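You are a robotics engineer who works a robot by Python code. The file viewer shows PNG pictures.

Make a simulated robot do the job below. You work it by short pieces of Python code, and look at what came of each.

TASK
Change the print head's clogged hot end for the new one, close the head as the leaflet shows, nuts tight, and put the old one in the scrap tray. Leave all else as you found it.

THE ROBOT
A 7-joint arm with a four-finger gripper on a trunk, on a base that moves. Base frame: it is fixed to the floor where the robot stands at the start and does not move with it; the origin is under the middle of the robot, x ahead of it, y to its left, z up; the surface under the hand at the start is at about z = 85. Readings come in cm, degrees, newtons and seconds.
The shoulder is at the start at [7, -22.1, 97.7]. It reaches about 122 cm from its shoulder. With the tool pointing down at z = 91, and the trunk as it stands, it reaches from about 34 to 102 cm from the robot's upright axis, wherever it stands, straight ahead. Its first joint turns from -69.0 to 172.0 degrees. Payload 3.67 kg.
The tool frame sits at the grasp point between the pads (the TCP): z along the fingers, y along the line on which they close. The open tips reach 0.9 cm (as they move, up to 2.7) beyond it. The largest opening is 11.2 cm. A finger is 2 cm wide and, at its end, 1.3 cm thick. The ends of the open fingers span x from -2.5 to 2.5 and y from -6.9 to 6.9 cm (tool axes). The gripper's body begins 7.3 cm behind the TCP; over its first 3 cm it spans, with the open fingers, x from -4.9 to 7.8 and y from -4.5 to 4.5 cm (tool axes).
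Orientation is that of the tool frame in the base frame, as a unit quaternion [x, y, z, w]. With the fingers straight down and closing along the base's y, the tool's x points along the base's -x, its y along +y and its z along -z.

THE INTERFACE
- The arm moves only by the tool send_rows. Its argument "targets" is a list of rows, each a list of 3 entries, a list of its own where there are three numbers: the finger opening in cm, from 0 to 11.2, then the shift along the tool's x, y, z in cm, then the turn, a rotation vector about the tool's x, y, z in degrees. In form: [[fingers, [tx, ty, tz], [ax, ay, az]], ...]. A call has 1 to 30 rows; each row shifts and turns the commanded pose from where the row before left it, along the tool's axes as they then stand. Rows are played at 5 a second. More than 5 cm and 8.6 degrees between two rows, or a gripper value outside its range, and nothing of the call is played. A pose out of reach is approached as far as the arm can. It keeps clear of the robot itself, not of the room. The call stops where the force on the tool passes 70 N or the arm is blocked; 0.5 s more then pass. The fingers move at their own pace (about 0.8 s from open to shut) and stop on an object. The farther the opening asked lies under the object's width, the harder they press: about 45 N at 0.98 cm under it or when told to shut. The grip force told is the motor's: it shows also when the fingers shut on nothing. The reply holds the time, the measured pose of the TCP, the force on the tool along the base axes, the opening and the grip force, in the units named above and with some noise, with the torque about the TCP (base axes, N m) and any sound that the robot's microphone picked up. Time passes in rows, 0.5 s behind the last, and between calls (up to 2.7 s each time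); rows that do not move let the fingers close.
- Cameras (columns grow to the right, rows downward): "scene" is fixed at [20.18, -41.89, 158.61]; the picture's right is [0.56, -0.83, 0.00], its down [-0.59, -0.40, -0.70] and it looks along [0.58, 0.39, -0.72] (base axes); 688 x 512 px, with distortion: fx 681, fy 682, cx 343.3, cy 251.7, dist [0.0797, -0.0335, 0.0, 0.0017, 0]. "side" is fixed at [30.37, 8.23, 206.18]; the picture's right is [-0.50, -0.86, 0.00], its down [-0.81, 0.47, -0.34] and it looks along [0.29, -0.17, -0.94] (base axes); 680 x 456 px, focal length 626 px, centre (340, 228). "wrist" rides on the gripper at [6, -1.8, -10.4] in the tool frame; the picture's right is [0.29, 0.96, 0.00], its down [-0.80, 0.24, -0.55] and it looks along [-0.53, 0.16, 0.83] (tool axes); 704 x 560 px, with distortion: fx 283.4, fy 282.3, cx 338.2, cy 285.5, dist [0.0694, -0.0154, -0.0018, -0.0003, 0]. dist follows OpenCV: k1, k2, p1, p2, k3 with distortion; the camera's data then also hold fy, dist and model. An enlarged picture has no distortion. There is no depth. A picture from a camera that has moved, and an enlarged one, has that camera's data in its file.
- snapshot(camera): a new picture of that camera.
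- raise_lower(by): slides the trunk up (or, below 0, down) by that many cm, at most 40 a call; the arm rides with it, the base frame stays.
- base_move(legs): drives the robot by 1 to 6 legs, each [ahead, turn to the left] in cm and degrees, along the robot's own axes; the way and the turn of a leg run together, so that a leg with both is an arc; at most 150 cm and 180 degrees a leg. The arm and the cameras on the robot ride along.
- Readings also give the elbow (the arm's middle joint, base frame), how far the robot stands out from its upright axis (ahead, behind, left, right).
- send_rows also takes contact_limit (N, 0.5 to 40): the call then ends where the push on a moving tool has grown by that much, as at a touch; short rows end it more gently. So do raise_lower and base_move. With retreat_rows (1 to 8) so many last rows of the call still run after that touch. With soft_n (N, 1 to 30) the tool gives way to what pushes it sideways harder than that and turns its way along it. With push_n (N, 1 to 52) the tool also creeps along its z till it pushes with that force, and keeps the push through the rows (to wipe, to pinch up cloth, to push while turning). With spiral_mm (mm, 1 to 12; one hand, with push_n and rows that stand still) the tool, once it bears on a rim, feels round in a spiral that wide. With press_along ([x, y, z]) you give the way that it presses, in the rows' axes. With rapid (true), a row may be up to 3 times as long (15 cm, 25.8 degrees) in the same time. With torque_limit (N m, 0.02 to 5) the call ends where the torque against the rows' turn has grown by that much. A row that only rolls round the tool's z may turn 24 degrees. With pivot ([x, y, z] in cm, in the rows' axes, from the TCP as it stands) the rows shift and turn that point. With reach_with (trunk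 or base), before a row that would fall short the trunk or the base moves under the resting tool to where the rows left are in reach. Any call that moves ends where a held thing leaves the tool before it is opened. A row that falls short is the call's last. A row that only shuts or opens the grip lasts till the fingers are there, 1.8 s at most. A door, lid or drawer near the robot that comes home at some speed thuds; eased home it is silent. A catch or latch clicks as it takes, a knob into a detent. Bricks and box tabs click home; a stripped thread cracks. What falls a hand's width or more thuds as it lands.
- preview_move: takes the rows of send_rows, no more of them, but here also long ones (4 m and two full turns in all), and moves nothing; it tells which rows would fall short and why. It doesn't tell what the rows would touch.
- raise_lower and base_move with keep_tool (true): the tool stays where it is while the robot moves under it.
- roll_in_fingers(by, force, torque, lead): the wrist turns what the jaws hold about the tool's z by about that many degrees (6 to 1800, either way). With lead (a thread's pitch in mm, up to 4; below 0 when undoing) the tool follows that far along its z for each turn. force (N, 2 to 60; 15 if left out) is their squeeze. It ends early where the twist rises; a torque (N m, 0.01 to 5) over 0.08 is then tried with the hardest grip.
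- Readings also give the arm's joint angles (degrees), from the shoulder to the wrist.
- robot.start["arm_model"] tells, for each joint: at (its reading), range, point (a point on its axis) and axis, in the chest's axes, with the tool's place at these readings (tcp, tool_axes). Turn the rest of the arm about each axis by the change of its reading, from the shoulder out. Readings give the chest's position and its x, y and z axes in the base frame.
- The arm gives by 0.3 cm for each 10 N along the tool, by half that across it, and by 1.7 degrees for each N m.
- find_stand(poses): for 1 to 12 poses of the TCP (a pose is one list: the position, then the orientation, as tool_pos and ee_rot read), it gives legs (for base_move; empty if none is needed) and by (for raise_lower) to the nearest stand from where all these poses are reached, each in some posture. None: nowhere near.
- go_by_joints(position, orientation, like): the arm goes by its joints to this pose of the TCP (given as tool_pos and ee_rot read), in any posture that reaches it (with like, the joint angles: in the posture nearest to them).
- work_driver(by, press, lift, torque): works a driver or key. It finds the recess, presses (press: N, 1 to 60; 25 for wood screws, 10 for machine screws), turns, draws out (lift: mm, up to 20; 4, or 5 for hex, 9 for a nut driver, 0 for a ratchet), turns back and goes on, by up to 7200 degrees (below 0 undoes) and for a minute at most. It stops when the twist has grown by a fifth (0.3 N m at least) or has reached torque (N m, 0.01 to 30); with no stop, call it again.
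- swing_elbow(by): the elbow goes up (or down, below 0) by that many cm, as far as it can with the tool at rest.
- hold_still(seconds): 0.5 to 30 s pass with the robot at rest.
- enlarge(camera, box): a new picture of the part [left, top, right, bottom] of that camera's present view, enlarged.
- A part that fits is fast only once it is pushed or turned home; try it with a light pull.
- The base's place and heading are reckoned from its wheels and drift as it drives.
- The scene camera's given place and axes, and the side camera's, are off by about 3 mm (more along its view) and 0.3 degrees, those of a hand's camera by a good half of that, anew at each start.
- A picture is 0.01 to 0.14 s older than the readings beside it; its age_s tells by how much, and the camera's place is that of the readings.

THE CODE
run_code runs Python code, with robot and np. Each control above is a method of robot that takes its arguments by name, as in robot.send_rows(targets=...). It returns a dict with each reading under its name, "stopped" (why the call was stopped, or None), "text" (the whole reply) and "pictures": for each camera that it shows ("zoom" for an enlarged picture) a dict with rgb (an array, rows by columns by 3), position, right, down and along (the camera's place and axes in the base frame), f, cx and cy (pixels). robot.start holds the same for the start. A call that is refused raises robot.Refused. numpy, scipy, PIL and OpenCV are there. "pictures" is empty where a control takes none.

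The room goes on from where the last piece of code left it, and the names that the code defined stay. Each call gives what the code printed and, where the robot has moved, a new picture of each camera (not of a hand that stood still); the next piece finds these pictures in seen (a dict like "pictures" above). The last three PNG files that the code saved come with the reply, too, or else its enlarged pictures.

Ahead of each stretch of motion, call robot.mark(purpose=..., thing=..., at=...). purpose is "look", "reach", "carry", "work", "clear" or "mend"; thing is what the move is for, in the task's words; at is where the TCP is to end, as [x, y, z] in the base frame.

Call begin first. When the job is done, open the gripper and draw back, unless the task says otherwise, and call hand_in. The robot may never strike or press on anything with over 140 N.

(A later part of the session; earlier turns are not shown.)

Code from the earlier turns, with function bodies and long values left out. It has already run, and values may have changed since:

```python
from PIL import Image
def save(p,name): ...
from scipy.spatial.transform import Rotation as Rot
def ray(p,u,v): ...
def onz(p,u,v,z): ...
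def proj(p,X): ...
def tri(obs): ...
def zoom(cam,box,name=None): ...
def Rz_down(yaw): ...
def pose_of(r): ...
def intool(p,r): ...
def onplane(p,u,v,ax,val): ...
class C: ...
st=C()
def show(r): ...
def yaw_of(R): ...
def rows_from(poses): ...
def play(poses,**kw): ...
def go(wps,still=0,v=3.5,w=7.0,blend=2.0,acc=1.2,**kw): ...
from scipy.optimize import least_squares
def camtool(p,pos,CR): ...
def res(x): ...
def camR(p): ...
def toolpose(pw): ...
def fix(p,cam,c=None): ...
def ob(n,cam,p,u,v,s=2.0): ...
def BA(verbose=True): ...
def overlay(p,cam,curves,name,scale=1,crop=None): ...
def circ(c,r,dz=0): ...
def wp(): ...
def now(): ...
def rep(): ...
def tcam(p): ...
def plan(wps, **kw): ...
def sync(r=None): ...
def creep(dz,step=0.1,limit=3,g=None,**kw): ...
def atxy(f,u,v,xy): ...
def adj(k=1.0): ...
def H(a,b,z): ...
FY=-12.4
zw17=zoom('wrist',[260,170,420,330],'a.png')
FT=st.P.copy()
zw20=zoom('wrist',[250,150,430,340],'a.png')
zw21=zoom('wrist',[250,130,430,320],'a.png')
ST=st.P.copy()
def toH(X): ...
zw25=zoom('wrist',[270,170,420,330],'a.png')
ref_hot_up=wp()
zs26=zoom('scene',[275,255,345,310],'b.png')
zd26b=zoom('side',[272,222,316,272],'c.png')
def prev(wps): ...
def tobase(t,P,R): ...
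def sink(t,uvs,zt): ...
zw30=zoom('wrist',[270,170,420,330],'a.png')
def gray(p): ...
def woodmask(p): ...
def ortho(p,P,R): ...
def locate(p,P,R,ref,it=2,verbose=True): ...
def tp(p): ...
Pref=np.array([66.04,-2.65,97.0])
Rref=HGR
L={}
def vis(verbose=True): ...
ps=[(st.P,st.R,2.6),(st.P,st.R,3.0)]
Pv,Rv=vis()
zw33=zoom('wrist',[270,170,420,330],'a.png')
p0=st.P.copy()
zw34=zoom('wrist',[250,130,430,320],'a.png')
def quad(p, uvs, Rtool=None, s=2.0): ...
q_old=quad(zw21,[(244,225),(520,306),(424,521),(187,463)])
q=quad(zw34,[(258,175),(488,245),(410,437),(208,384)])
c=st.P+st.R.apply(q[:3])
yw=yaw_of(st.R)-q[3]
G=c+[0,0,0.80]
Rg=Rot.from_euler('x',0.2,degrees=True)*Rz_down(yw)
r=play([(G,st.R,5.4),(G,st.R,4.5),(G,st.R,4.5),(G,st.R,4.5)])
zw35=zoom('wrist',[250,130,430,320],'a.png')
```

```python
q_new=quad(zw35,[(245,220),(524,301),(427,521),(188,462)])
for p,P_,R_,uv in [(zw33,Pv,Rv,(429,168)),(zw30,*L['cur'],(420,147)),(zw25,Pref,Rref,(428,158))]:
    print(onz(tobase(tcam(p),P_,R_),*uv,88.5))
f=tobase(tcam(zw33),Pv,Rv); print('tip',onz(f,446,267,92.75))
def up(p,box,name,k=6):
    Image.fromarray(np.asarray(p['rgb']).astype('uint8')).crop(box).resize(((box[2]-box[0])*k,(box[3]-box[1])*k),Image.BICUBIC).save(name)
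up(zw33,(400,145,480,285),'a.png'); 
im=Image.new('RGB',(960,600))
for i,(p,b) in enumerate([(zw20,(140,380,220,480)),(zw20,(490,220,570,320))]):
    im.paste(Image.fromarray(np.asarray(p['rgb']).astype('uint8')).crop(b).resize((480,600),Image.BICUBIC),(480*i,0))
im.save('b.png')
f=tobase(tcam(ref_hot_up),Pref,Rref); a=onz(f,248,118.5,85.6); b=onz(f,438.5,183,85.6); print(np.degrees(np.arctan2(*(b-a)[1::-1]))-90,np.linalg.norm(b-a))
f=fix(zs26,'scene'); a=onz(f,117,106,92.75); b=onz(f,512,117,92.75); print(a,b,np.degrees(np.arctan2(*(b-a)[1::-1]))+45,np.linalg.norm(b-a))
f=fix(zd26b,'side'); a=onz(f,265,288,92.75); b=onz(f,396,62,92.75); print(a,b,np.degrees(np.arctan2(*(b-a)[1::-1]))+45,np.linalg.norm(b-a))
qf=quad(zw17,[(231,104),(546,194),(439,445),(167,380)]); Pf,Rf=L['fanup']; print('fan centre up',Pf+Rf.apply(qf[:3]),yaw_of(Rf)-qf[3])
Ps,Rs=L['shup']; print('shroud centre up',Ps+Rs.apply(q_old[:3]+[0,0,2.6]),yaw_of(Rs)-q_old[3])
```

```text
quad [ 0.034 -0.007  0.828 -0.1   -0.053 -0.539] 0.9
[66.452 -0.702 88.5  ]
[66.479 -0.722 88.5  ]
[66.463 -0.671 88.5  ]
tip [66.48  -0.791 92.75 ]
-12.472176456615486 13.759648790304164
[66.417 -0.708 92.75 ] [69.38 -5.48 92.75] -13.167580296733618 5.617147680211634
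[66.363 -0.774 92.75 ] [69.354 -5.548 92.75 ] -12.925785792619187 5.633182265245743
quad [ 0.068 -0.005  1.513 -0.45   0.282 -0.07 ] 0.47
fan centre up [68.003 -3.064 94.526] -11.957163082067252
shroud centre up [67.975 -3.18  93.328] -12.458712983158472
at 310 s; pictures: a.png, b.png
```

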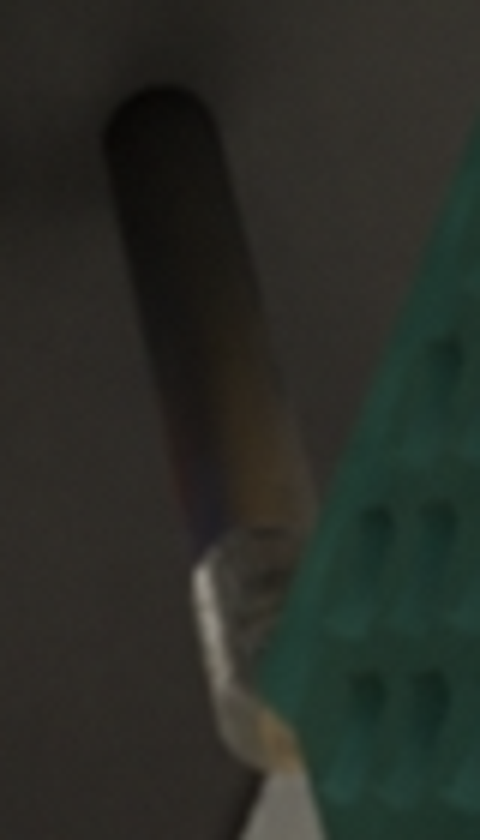

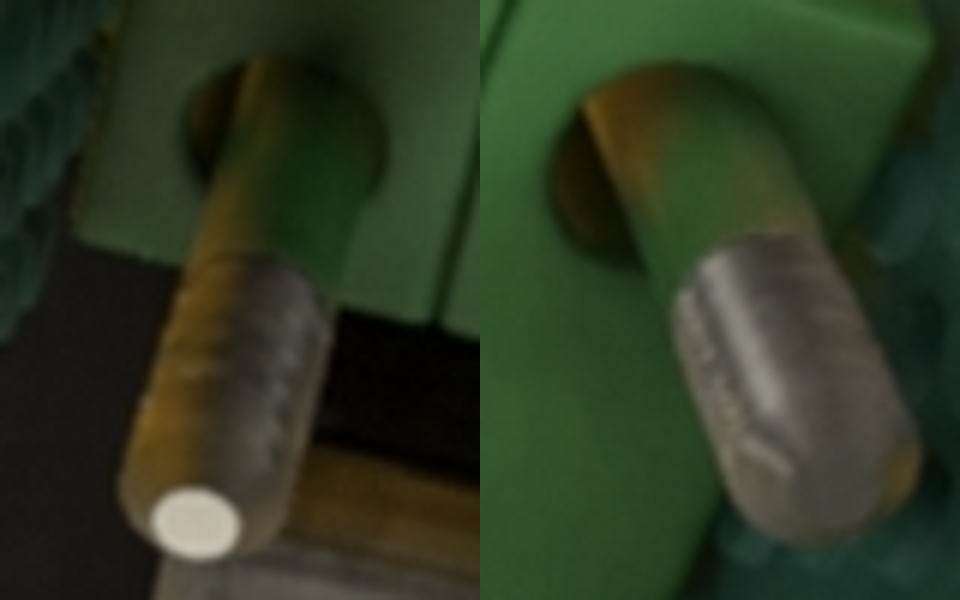

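```python
Fc=np.array([67.98,-3.115]); HY=-12.5
adj(0.85); Rgr=st.R; print(Rgr.apply([0,0,1]))
Rt=Rot.from_euler('z',HY-yaw_of(Rgr),degrees=True)*Rgr
inh=np.array([0.01,-0.007,0.86])
SHT=np.r_[Fc,91.1]-Rt.apply(inh); print(SHT)
robot.mark(purpose='carry',thing='shroud',at=[float(x) for x in SHT])
p0=st.P.copy()
r=go([([p0[0],p0[1],97.5],None),([SHT[0]-0.05,SHT[1],99.0],Rt),([SHT[0]-0.05,SHT[1],96.7],Rt)],blend=3.5,still=1)
assert not r['stopped']
Pv,Rv=vis(); print(Pv-SHT,(Rv*Rt.inv()).as_rotvec(degrees=True))
zw36=zoom('wrist',[250,130,430,320],'a.png')
zs36=zoom('scene',[260,225,360,310],'c.png')
```

```text
[-0.005  0.003 -1.   ]
[67.995 -3.113 91.96 ]
{'stopped': None, 'time_s': 313.8, 'tool_pos': [67.92, -2.99, 96.78], 'ee_rot': [0.11, 0.994, 0.001, -0.003], 'ft_force': [0.3, -0.4, -0.2], 'ft_torque': [0.01, -0.03, 0.01], 'grip_width': 5.0, 'finger_force': 18.0, 'joint angles': [140.7, 21.9, 48.3, 104.4, -45.5, -67.8, 68.0]}
  meas-cmd [-0.025  0.123  0.08 ] rot [-0.029  0.063 -0.13 ] yaw -12.63
   ["joints allow a turn about the tool's z of: [150.0, -260.0]"]
n 249 rms 1.58 P [67.923 -3.012 96.783] yaw -12.59 z [-0.004  0.004 -1.   ] sd [0.003 0.003 0.002 0.007 0.013 0.003]
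[-0.073  0.101  4.823] [ 0.036 -0.053 -0.095]
at 314 s; pictures: scene, wrist, side, a.png, c.png
```

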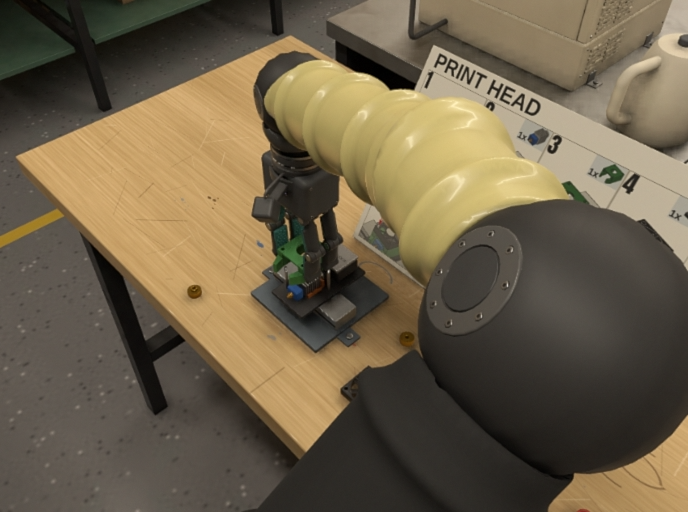

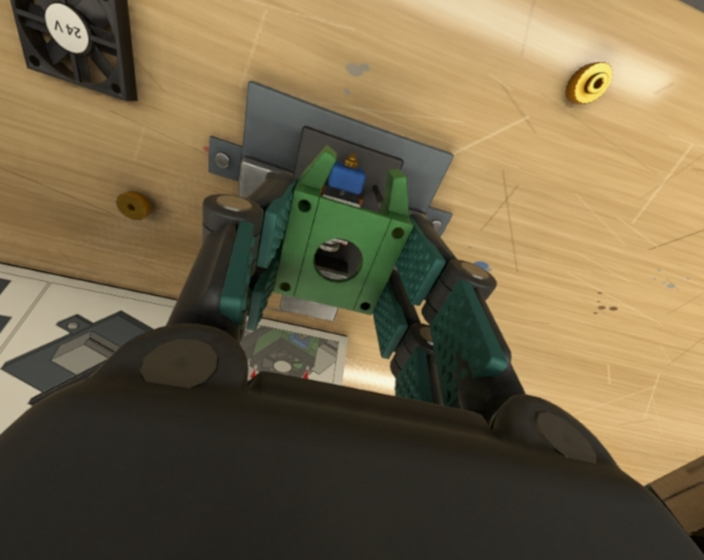

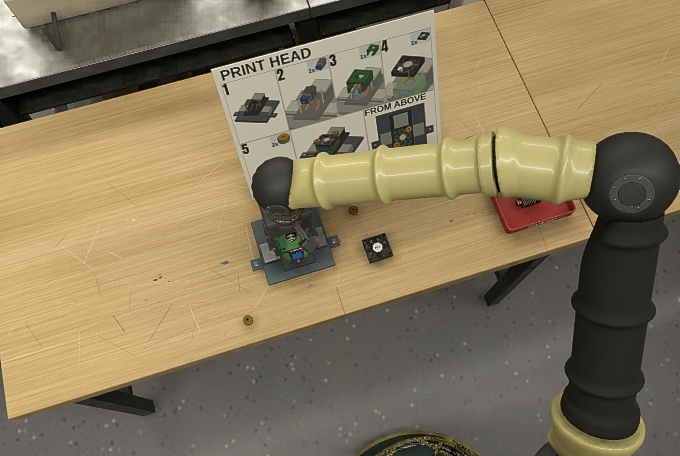

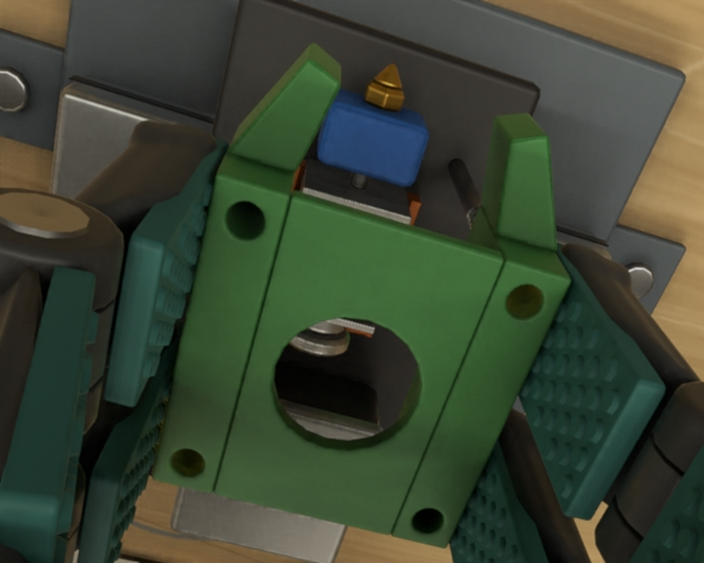

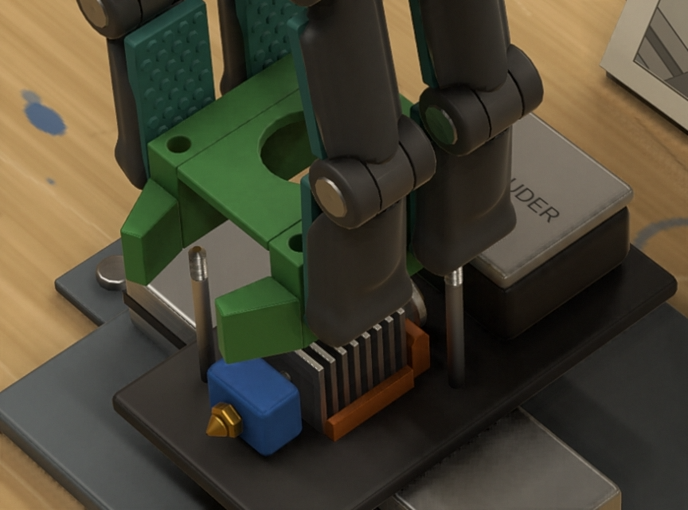

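```python
st.P=Pv.copy()
zs_=np.r_[96.65,96.5,96.35,96.2,96.05,95.9,95.7,95.45,95.1,94.7,94.3,93.9,93.5,93.1,92.75,92.5,92.3,92.15,92.03,91.91,91.79,91.67,91.55]
r=play([(np.array([SHT[0],SHT[1]-0.01,z]),st.R,st.g) for z in zs_],contact_limit=5)
Pv,Rv=vis(); print(Pv-SHT)
zw37=zoom('wrist',[250,150,430,340],'a.png')
zs37=zoom('scene',[260,235,360,310],'c.png')
```

```text
{'stopped': "stopped in row 23: the force on the tool changed by as much as was asked; the commanded pose now lies on the row's line, as far along as the tool got", 'time_s': 319.1, 'tool_pos': [68.11, -3.19, 91.87], 'ee_rot': [0.11, 0.994, 0.001, -0.003], 'ft_force': [-1.2, 1.4, 0.4], 'ft_torque': [0.05, 0.01, -0.02], 'grip_width': 5.0, 'finger_force': 17.6, 'joint angles': [138.5, 21.1, 46.1, 106.3, -47.7, -63.3, 69.1]}
  meas-cmd [ 0.115 -0.067  0.32 ] rot [-0.029  0.063 -0.13 ] yaw -12.63
   ["joints allow a turn about the tool's z of: [150.0, -260.0]", "stopped in row 23: the force on the tool changed by as much as was asked; the commanded pose now lies on the row's line, as far along as the tool got"]
n 142 rms 1.4 P [68.082 -3.204 91.79 ] yaw -12.64 z [-0.005  0.004 -1.   ] sd [0.003 0.004 0.003 0.012 0.02  0.006]
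[ 0.087 -0.091 -0.17 ]
at 319 s; pictures: scene, wrist, side, a.png, c.png
```

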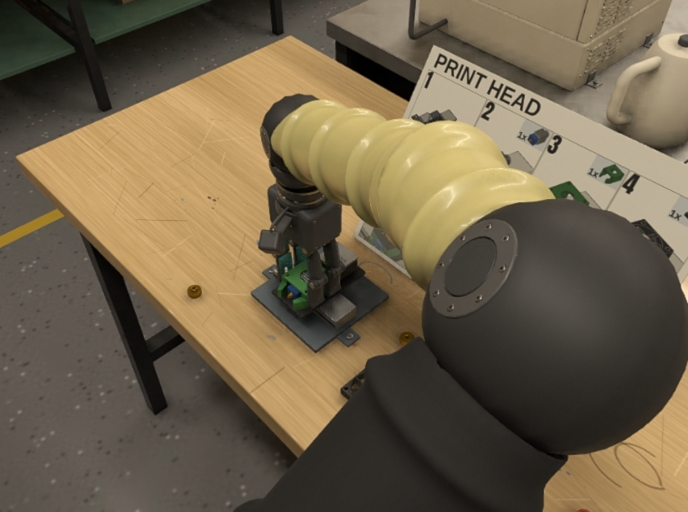

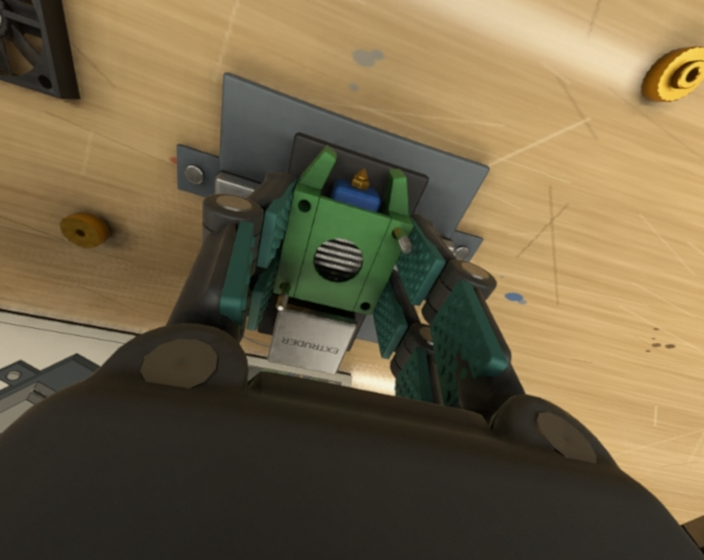

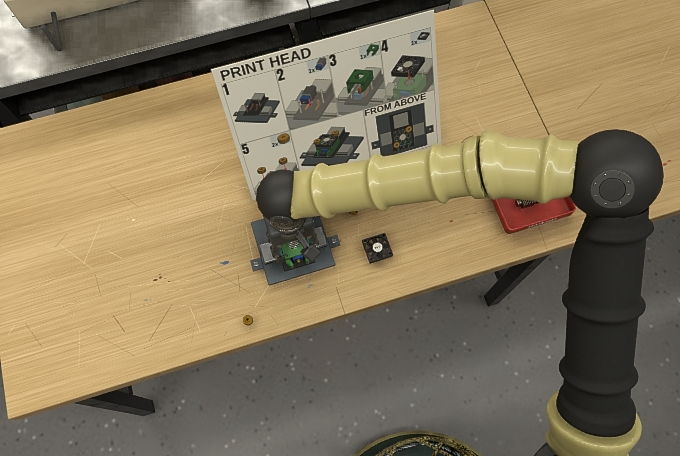

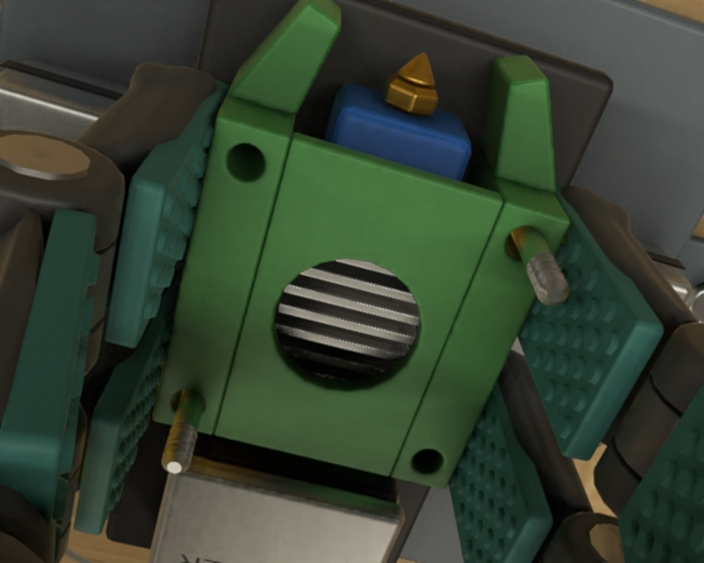

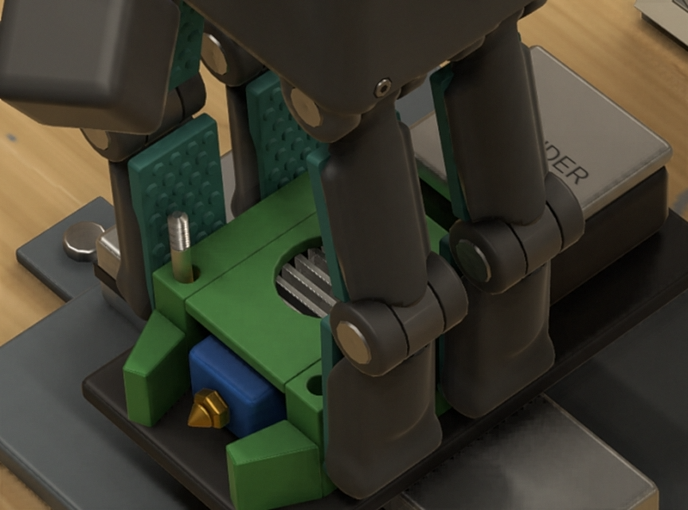

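```python
P37,R37=Pv.copy(),Rv
f=tobase(tcam(zw37),Pv,Rv); print('tips',onz(f,173.5,467,92.75),onz(f,553,293,92.75))
st.P,st.R=Pv.copy(),Rv
robot.mark(purpose='clear',thing='shroud',at=[float(Pv[0]),float(Pv[1]),96.0])
r=play([(st.P,st.R,5.6),(st.P+[0,0,0.03],st.R,6.3)]+[(st.P+[0,0,z],st.R,6.3) for z in (0.4,1.4)])
robot.mark(purpose='reach',thing='fan',at=[float(x) for x in FT])
p0=st.P.copy()
r=go([([p0[0],p0[1],98.5],None,6.3),([*FT[:2],96.0],FY),([*FT[:2],90.3],FY,None,2.5)],blend=2.5)
assert not r['stopped']
Pv,Rv=vis(); rep()
zw38=zoom('wrist',[260,160,420,320],'a.png')
```

```text
tips [69.449 -5.513 92.75 ] [66.419 -0.783 92.75 ]
{'stopped': None, 'time_s': 321.0, 'tool_pos': [67.85, -3.14, 93.37], 'ee_rot': [0.11, 0.994, 0.001, -0.003], 'ft_force': [-0.4, 0.6, 1.0], 'ft_torque': [-0.02, -0.02, -0.02], 'grip_width': 6.32, 'finger_force': 0.1, 'joint angles': [139.5, 21.2, 46.4, 105.8, -46.7, -64.4, 68.5]}
  meas-cmd [-0.232  0.064  0.18 ] rot [-0.07   0.043  0.008] yaw -12.63
   ["joints allow a turn about the tool's z of: [150.0, -260.0]"]
{'stopped': None, 'time_s': 323.6, 'tool_pos': [60.29, -18.11, 90.2], 'ee_rot': [0.106, 0.994, 0.001, 0.002], 'ft_force': [0.0, 0.7, -0.5], 'ft_torque': [-0.02, -0.01, -0.02], 'grip_width': 6.32, 'finger_force': 0.2, 'joint angles': [147.1, 37.5, 37.3, 121.6, -55.8, -63.0, 67.0]}
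  meas-cmd [-0.117 -0.164 -0.1  ] rot [ 0.089 -0.24   0.226] yaw -12.17
   ["joints allow a turn about the tool's z of: [170.0, -250.0]"]
n 17 rms 1.16 P [ 60.478 -18.016  90.201] yaw -12.04 z [ 0.002  0.002 -1.   ] sd [0.015 0.024 0.041 0.121 0.231 0.059]
true [ 60.343 -18.049  90.288] true-cmd [-0.064 -0.103 -0.012] rot [ 0.013 -0.259  0.147]
at 324 s; pictures: scene, wrist, side, a.png
```

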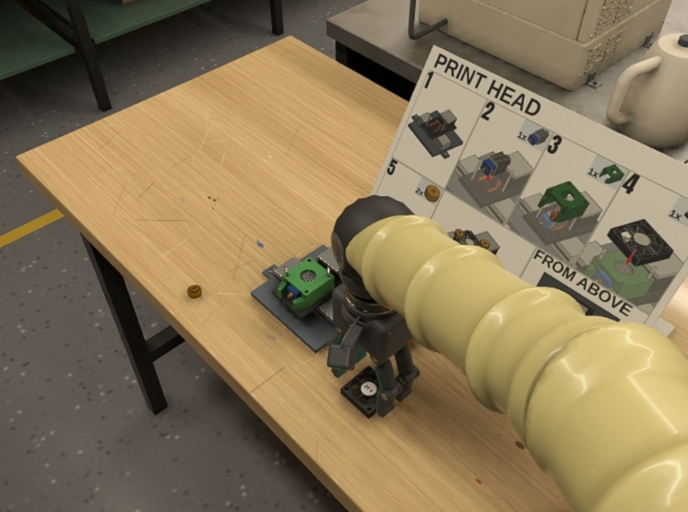

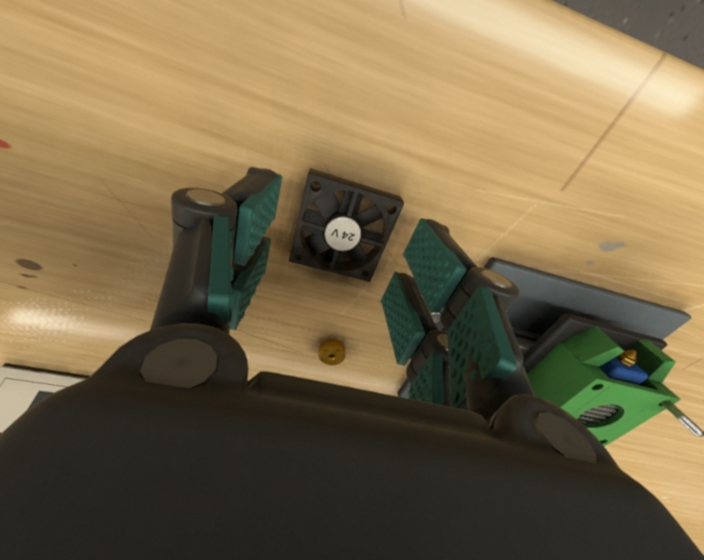

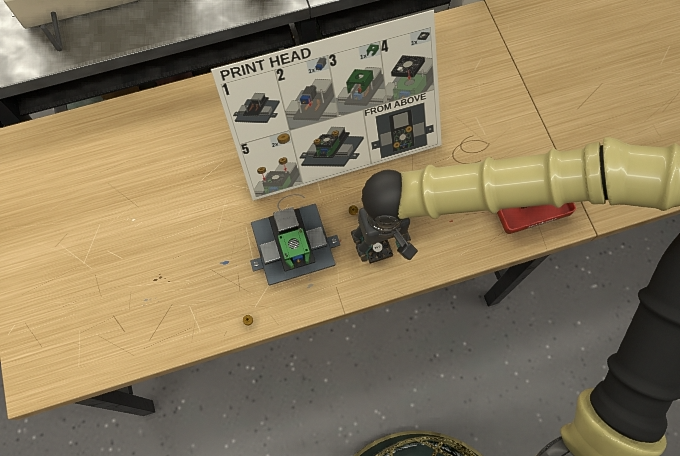

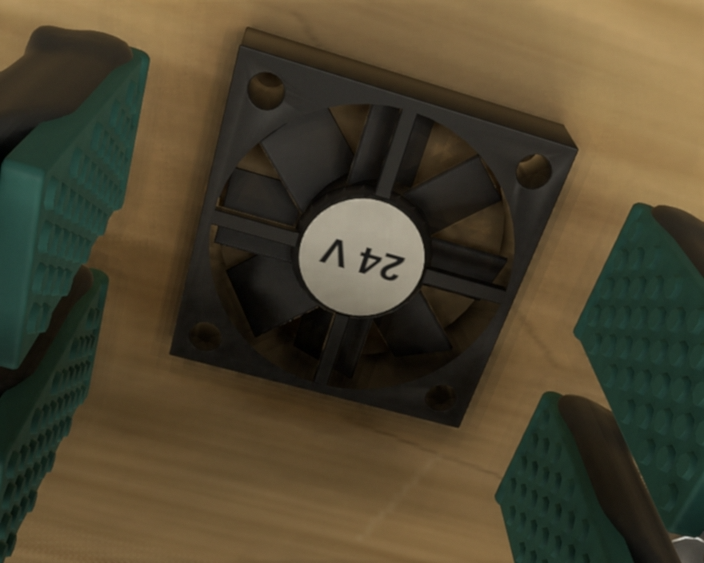

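```python
adj(0.8); print(st.P)
q=quad(zw38,[(266,91),(533,171),(440,396),(205,336)]); quad(zw38,[(239,45),(577,149),(458,427),(169,353)],s=2.5)
c=st.P+st.R.apply(q[:3]); print(c)
yw=yaw_of(st.R)-q[3]; G=np.array([c[0],c[1],87.82]); print(G,yw)
Rg=Rz_down(yw)
r=go([(G+[0,0,1.3],Rg),(G,Rg)],v=0.8,blend=0.3,contact_limit=5)
assert not r['stopped']
r=play([(G,st.R,5.4),(G,st.R,4.5),(G,st.R,4.5),(G,st.R,4.5)])
rep()
zw39=zoom('wrist',[260,170,420,330],'a.png')
```

```text
[ 60.335 -18.053  90.255]
quad [ 0.022  0.243  4.061 -0.191  0.318  0.096] 0.53
quad [-0.007  0.245  4.129 -0.265 -0.074  0.206] 0.34
[ 60.379 -17.808  86.195]
[ 60.379 -17.808  87.82 ] -12.059608480790452
{'stopped': None, 'time_s': 325.0, 'tool_pos': [60.39, -17.9, 87.78], 'ee_rot': [0.106, 0.994, 0.001, 0.001], 'ft_force': [0.2, 0.6, -0.7], 'ft_torque': [0.04, -0.01, 0.02], 'grip_width': 6.32, 'finger_force': 0.0, 'joint angles': [145.3, 36.9, 36.7, 122.4, -57.7, -60.6, 68.5]}
  meas-cmd [ 0.011 -0.092 -0.04 ] rot [ 0.102 -0.126 -0.114] yaw -12.17
   ["joints allow a turn about the tool's z of: [170.0, -250.0]"]
{'stopped': None, 'time_s': 326.4, 'tool_pos': [60.2, -17.76, 87.8], 'ee_rot': [0.106, 0.994, 0.001, 0.001], 'ft_force': [0.3, -0.1, 0.1], 'ft_torque': [-0.02, 0.0, -0.02], 'grip_width': 5.0, 'finger_force': 22.0, 'joint angles': [145.4, 37.0, 36.7, 122.5, -57.6, -60.7, 68.5]}
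  meas-cmd [-0.179  0.048 -0.02 ] rot [ 0.102 -0.126 -0.114] yaw -12.17
   ['mean force: [0.2, 0.12, 0.63]', "joints allow a turn about the tool's z of: [170.0, -250.0]"]
true [ 60.397 -17.738  87.856] true-cmd [0.018 0.07  0.036] rot [ 0.118 -0.225 -0.174]
at 326 s; pictures: scene, wrist, side, a.png
```

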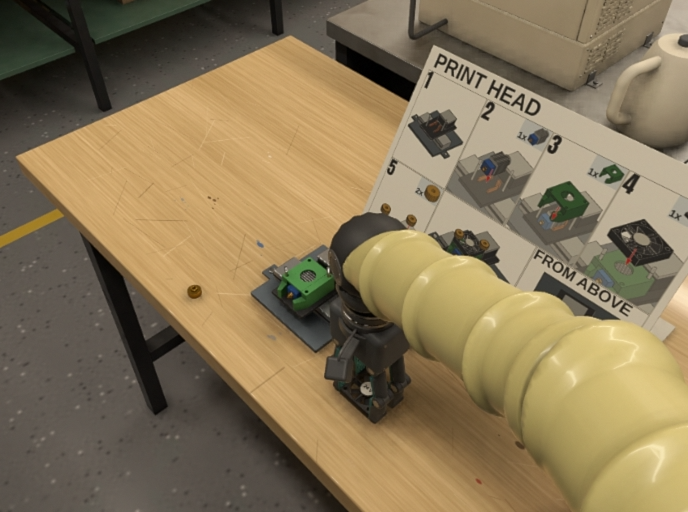

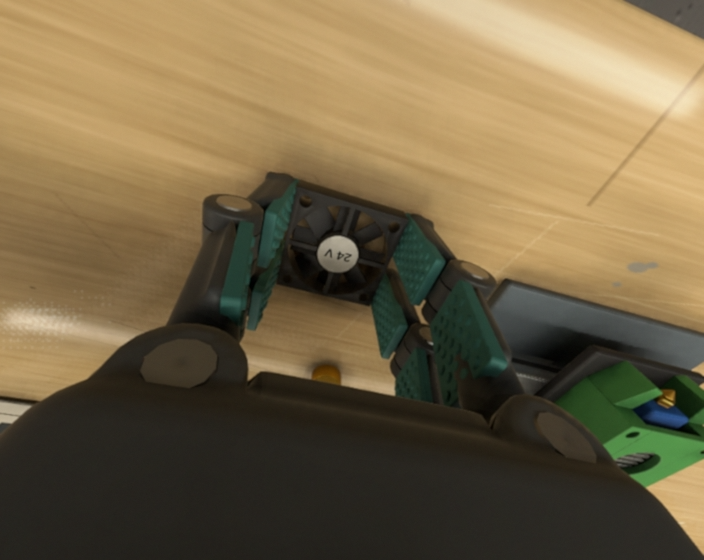

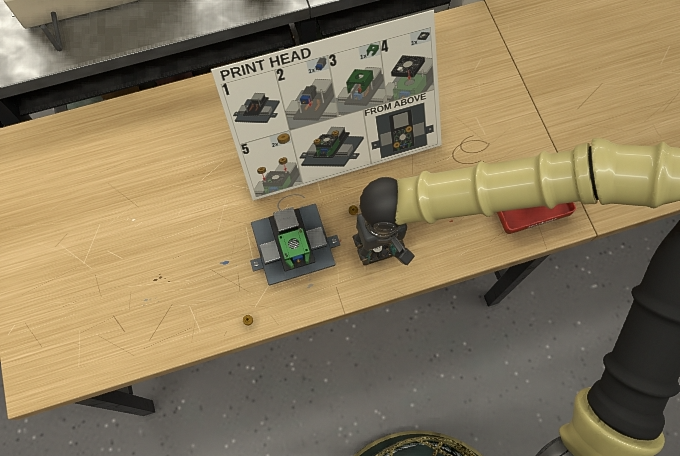

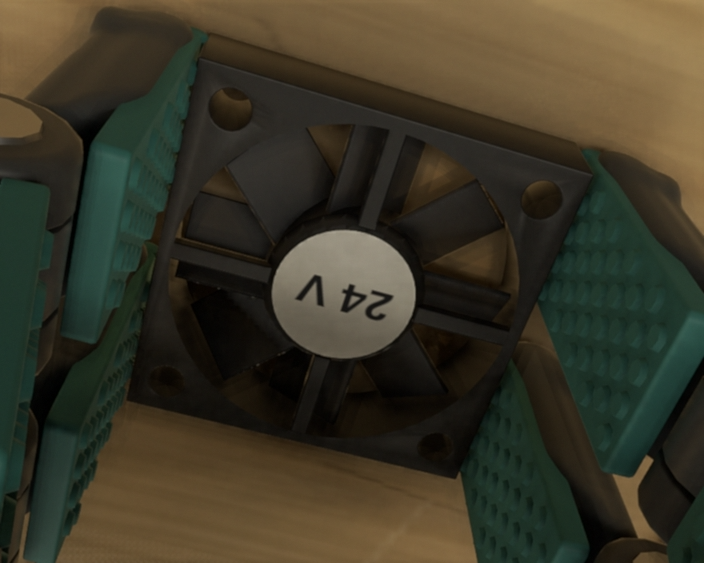

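```python
q=quad(zw39,[(230,108),(541,199),(436,447),(165,381)]); q2=quad(zw39,[(200,59),(591,174),(459,478),(128,400)],s=2.5)
SL=np.array([66.44,-0.755]); SR=np.array([69.47,-5.51]); Fc=(SL+SR)/2
adj(0.85); Rgr=st.R
Rt=Rot.from_euler('z',HY+(q[3]+q2[3])/2-yaw_of(Rgr),degrees=True)*Rgr
inh=(q[:3]+q2[:3])/2; print(inh)
FNT=np.r_[Fc,92.15]-Rt.apply(inh); print(FNT,yaw_of(Rt))
robot.mark(purpose='carry',thing='fan',at=[float(x) for x in FNT])
p0=st.P.copy()
r=go([([p0[0],p0[1],96.5],None),([FNT[0],FNT[1]-0.05,98.0],Rt),([FNT[0],FNT[1]-0.05,95.9],Rt)],blend=3.0,still=1)
assert not r['stopped']
Pv,Rv=vis(); print(Pv-FNT,(Rv*Rt.inv()).as_rotvec(degrees=True))
zw40=zoom('wrist',[260,170,420,330],'a.png')
zs40=zoom('scene',[260,225,360,300],'c.png')
```

```text
quad [-0.023 -0.016  1.597 -0.237  0.07  -0.157] 0.71
quad [-0.102  0.026  1.768 -0.616 -0.134 -0.161] 1.99
[-0.063  0.005  1.683]
[67.888 -3.126 93.832] -12.926258429932501
{'stopped': None, 'time_s': 329.1, 'tool_pos': [67.97, -3.15, 95.78], 'ee_rot': [0.11, 0.994, -0.001, 0.0], 'ft_force': [-0.1, -1.1, -0.3], 'ft_torque': [0.03, -0.02, 0.04], 'grip_width': 5.0, 'finger_force': 21.8, 'joint angles': [140.8, 21.3, 47.2, 104.7, -45.6, -66.6, 67.9]}
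  meas-cmd [ 0.082  0.026 -0.12 ] rot [-0.205  0.163  0.296] yaw -12.63
   ["joints allow a turn about the tool's z of: [150.0, -260.0]"]
n 235 rms 1.67 P [68.051 -3.112 95.741] yaw -12.61 z [ 0.001 -0.002 -1.   ] sd [0.002 0.003 0.002 0.006 0.013 0.003]
[0.162 0.014 1.908] [-0.209  0.121  0.319]
at 329 s; pictures: scene, wrist, side, a.png, c.png
```

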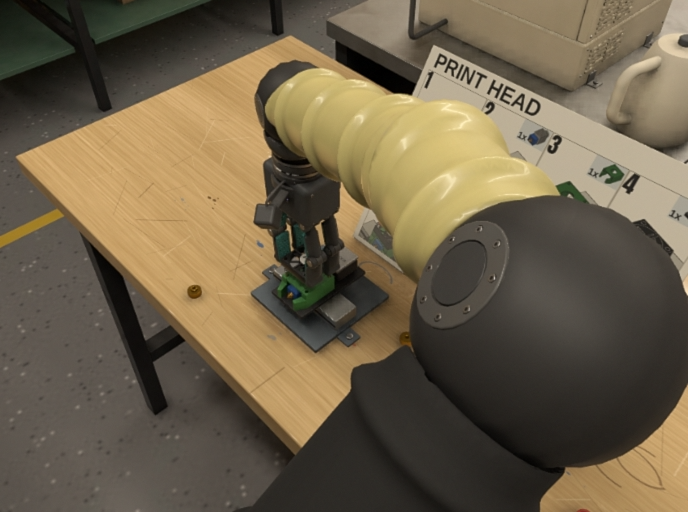

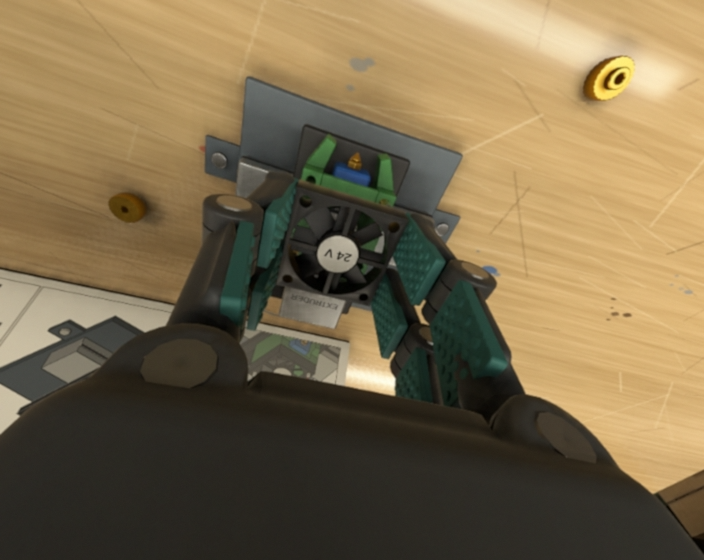

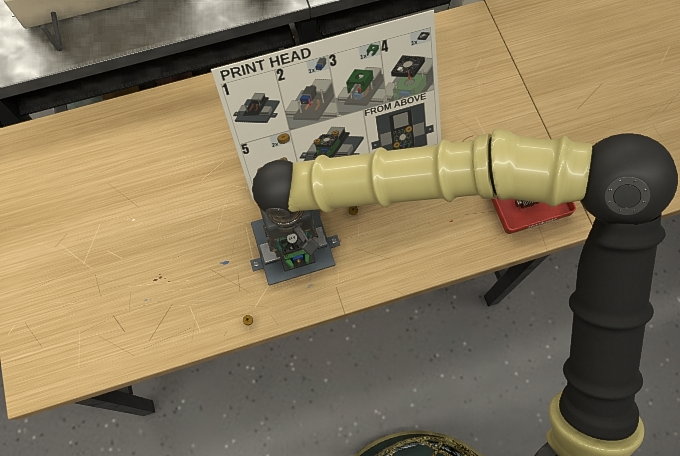

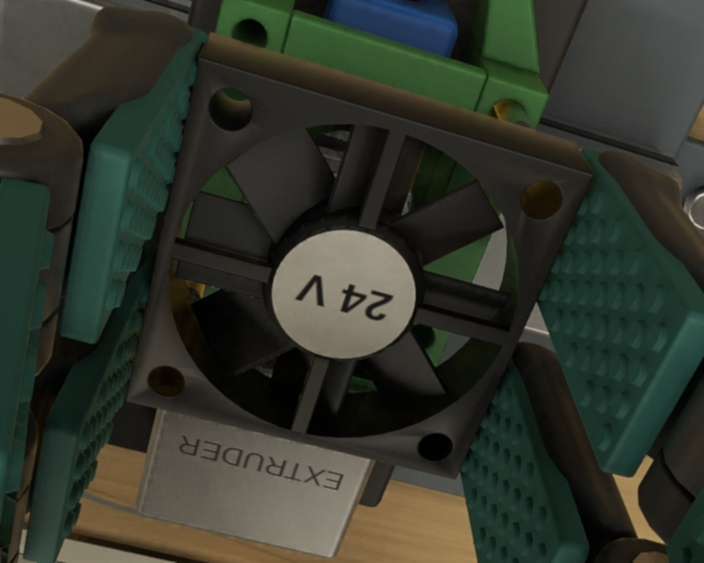

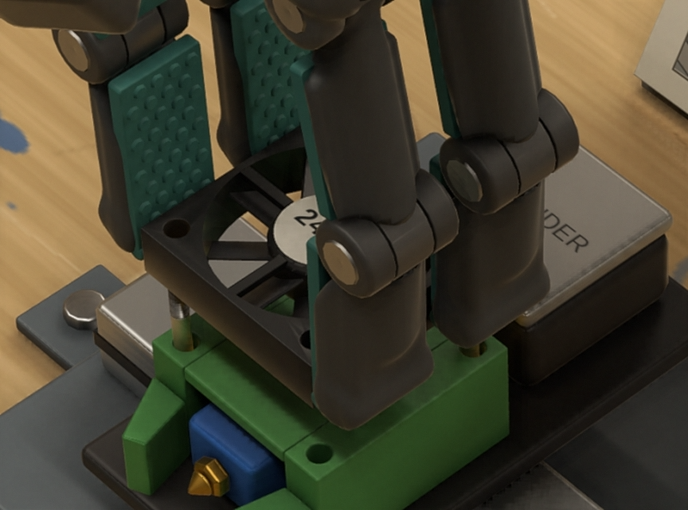

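```python
st.P=Pv.copy()
zs_=np.r_[95.68,95.58,95.45,95.3,95.15,94.95,94.7,94.45,94.25,94.1,93.98,93.86,93.74,93.62,93.5,93.38]
r=play([(np.array([67.905,-3.11,z]),st.R,st.g) for z in zs_],contact_limit=5)
Pv,Rv=vis(); print(Pv-FNT)
zw41=zoom('wrist',[260,170,420,330],'a.png')
zs41=zoom('scene',[260,235,360,310],'c.png')
```

```text
{'stopped': "stopped in row 8: the force on the tool changed by as much as was asked; the commanded pose now lies on the row's line, as far along as the tool got", 'time_s': 331.2, 'tool_pos': [67.87, -3.06, 94.99], 'ee_rot': [0.111, 0.994, -0.002, 0.001], 'ft_force': [1.8, -0.5, -0.7], 'ft_torque': [-0.04, -0.07, -0.04], 'grip_width': 5.0, 'finger_force': 21.5, 'joint angles': [140.8, 21.0, 46.6, 105.3, -45.9, -65.6, 68.3]}
  meas-cmd [-0.035  0.05   1.61 ] rot [-0.332  0.062  0.182] yaw -12.74
   ["joints allow a turn about the tool's z of: [150.0, -260.0]", "stopped in row 8: the force on the tool changed by as much as was asked; the commanded pose now lies on the row's line, as far along as the tool got"]
n 215 rms 1.83 P [67.887 -3.099 94.948] yaw -12.69 z [ 0.002 -0.004 -1.   ] sd [0.002 0.003 0.003 0.006 0.013 0.003]
[-0.002  0.027  1.116]
at 331 s; pictures: scene, wrist, side, a.png, c.png
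```

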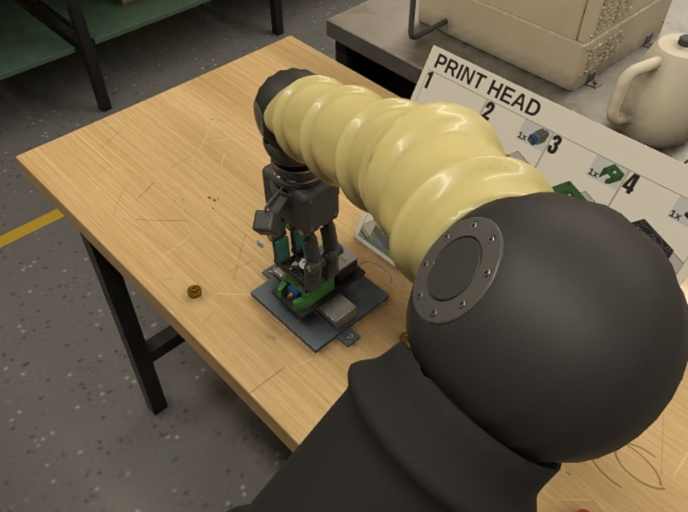

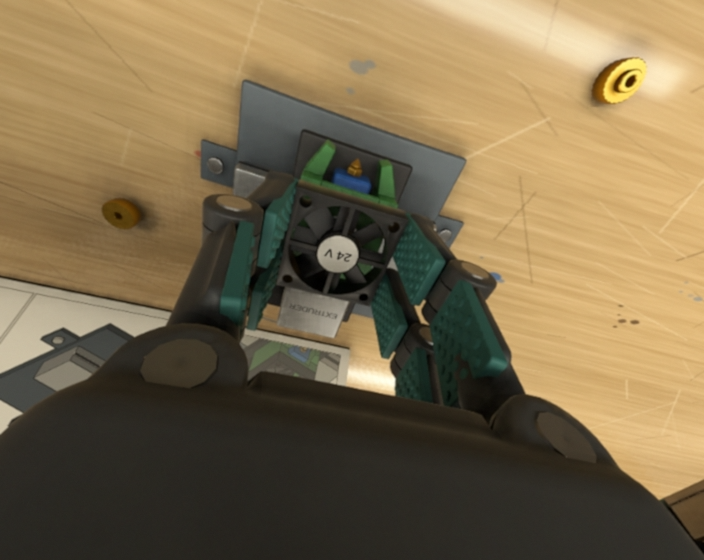

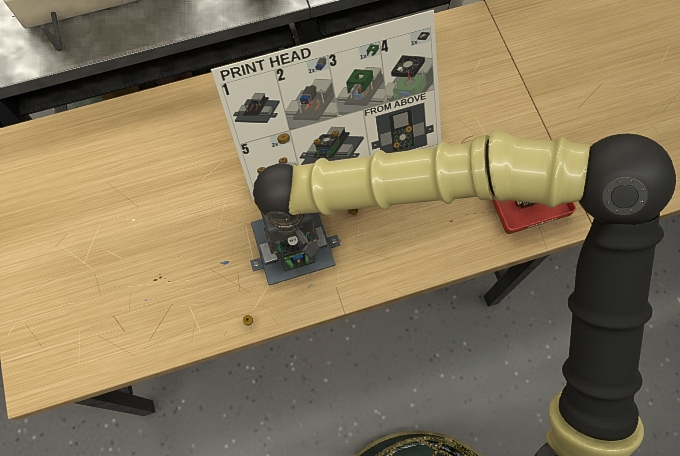

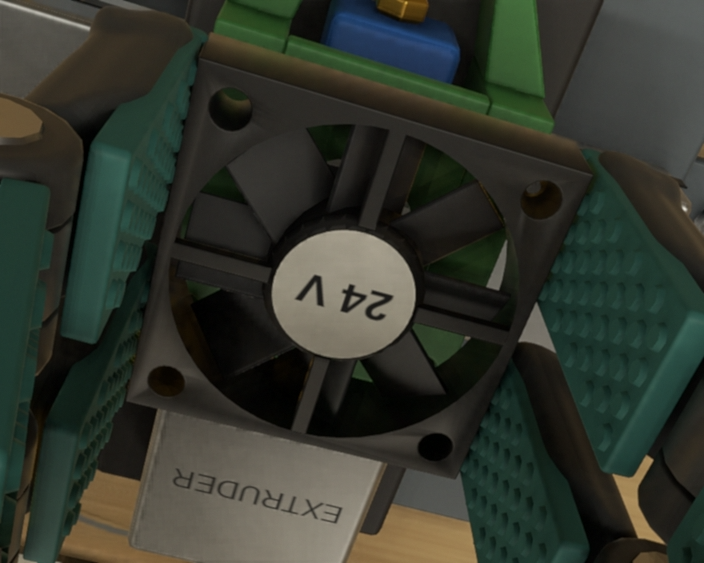

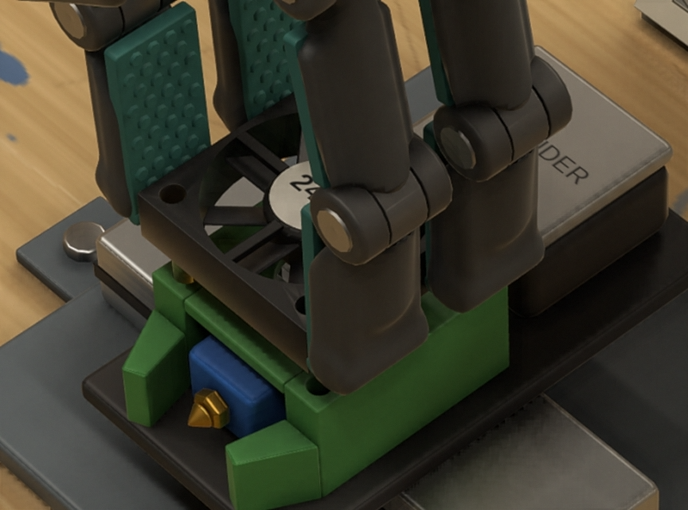

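```python
st.P,st.R=Pv.copy(),Rv
zs_=np.r_[94.9,94.75,94.55,94.35,94.18,94.04,93.92,93.8,93.68,93.56,93.44]
r=play([(np.array([67.965,-3.12,z]),st.R,st.g) for z in zs_],contact_limit=6)
Pv,Rv=vis(); print(Pv-FNT)
zw41=zoom('wrist',[260,170,420,330],'a.png')
zs41=zoom('scene',[260,235,360,310],'c.png')
```

```text
{'stopped': "stopped in row 6: the force on the tool changed by as much as was asked; the commanded pose now lies on the row's line, as far along as the tool got", 'time_s': 332.9, 'tool_pos': [67.86, -3.09, 94.57], 'ee_rot': [0.109, 0.994, -0.001, 0.0], 'ft_force': [0.4, 0.7, 0.8], 'ft_torque': [0.05, 0.01, -0.04], 'grip_width': 5.0, 'finger_force': 21.7, 'joint angles': [140.7, 21.0, 46.4, 105.4, -45.8, -65.3, 68.1]}
  meas-cmd [-0.105  0.03   1.13 ] rot [0.102 0.109 0.171] yaw -12.52
   ["joints allow a turn about the tool's z of: [150.0, -260.0]", "stopped in row 6: the force on the tool changed by as much as was asked; the commanded pose now lies on the row's line, as far along as the tool got"]
n 199 rms 0.99 P [67.912 -3.156 94.63 ] yaw -12.62 z [-0.001 -0.001 -1.   ] sd [0.003 0.003 0.003 0.007 0.016 0.004]
[ 0.023 -0.03   0.798]
at 333 s; pictures: scene, wrist, side, a.png, c.png
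```

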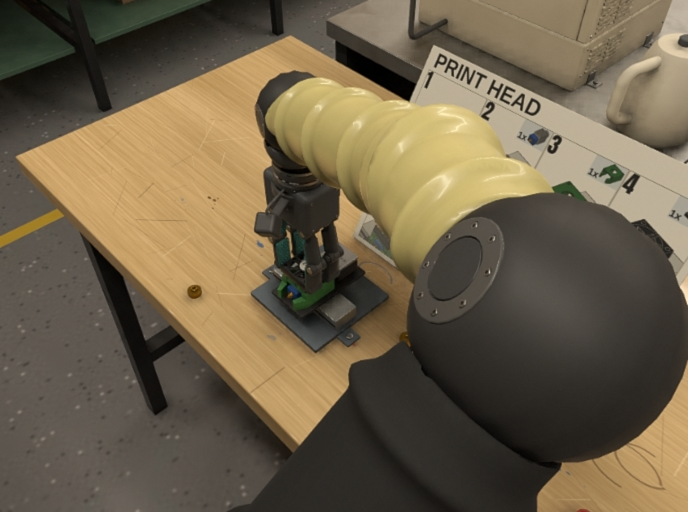

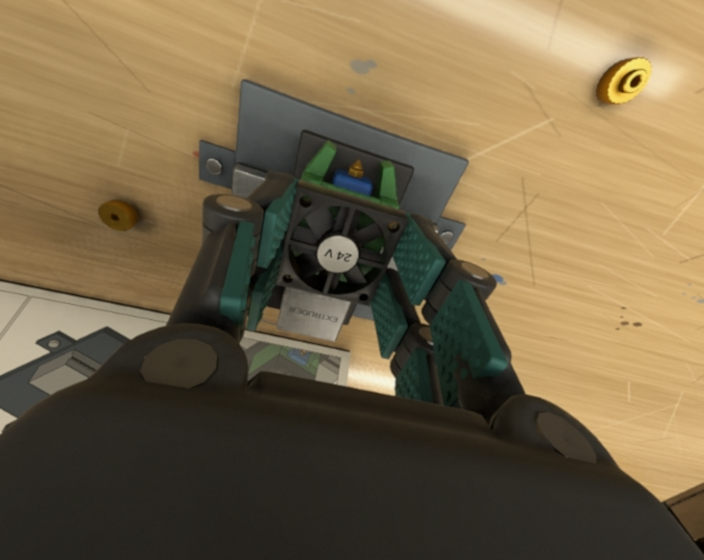

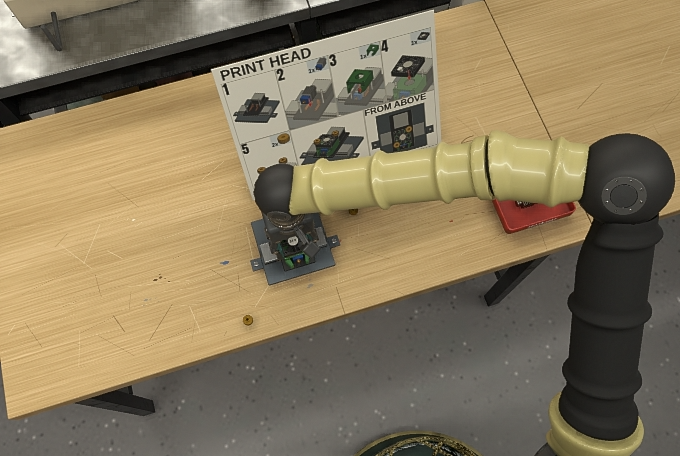

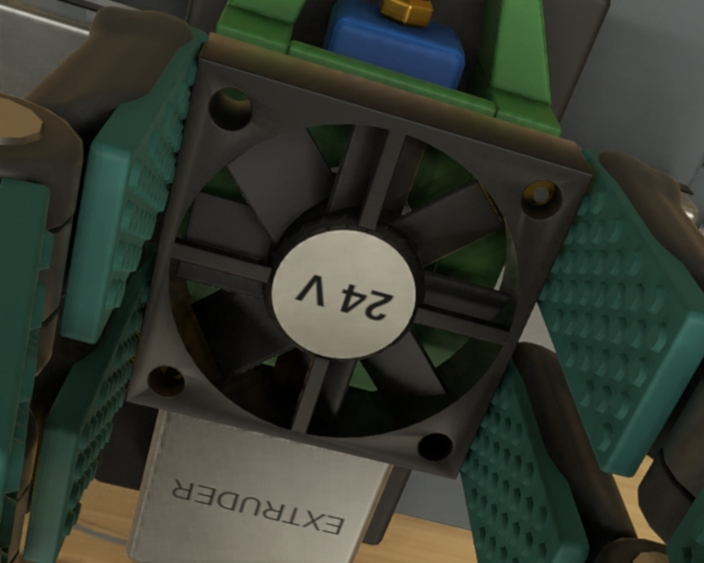

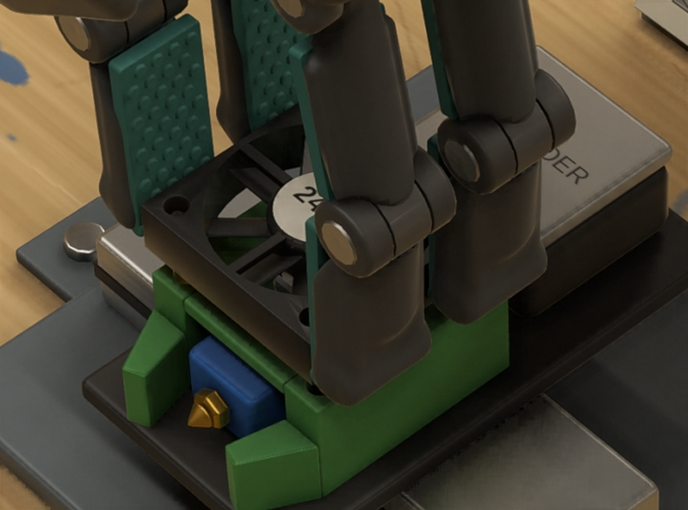

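```python
st.P,st.R=Pv.copy(),Rv
zs_=np.r_[94.63,94.55,94.42,94.29,94.16,94.04,93.92,93.8,93.68,93.56,93.44]
r=play([(np.array([68.0,-3.15,z]),st.R,st.g) for z in zs_],contact_limit=9)
Pv,Rv=vis(); print(Pv-FNT)
zw41=zoom('wrist',[260,170,420,330],'a.png')
zs41=zoom('scene',[260,235,360,310],'c.png')
```

```text
{'stopped': None, 'time_s': 335.3, 'tool_pos': [67.96, -3.22, 93.8], 'ee_rot': [0.109, 0.994, 0.001, 0.001], 'ft_force': [0.4, -0.2, 7.8], 'ft_torque': [0.16, 0.05, 0.03], 'grip_width': 5.0, 'finger_force': 21.7, 'joint angles': [140.3, 20.8, 45.9, 105.8, -46.2, -64.2, 68.2]}
  meas-cmd [-0.04 -0.07  0.36] rot [ 0.159 -0.172  0.106] yaw -12.52
   ["joints allow a turn about the tool's z of: [150.0, -260.0]"]
n 184 rms 1.37 P [67.984 -3.149 93.775] yaw -12.57 z [ 0.002  0.002 -1.   ] sd [0.003 0.004 0.003 0.006 0.016 0.004]
[ 0.095 -0.023 -0.057]
at 335 s; pictures: scene, wrist, side, a.png, c.png
```

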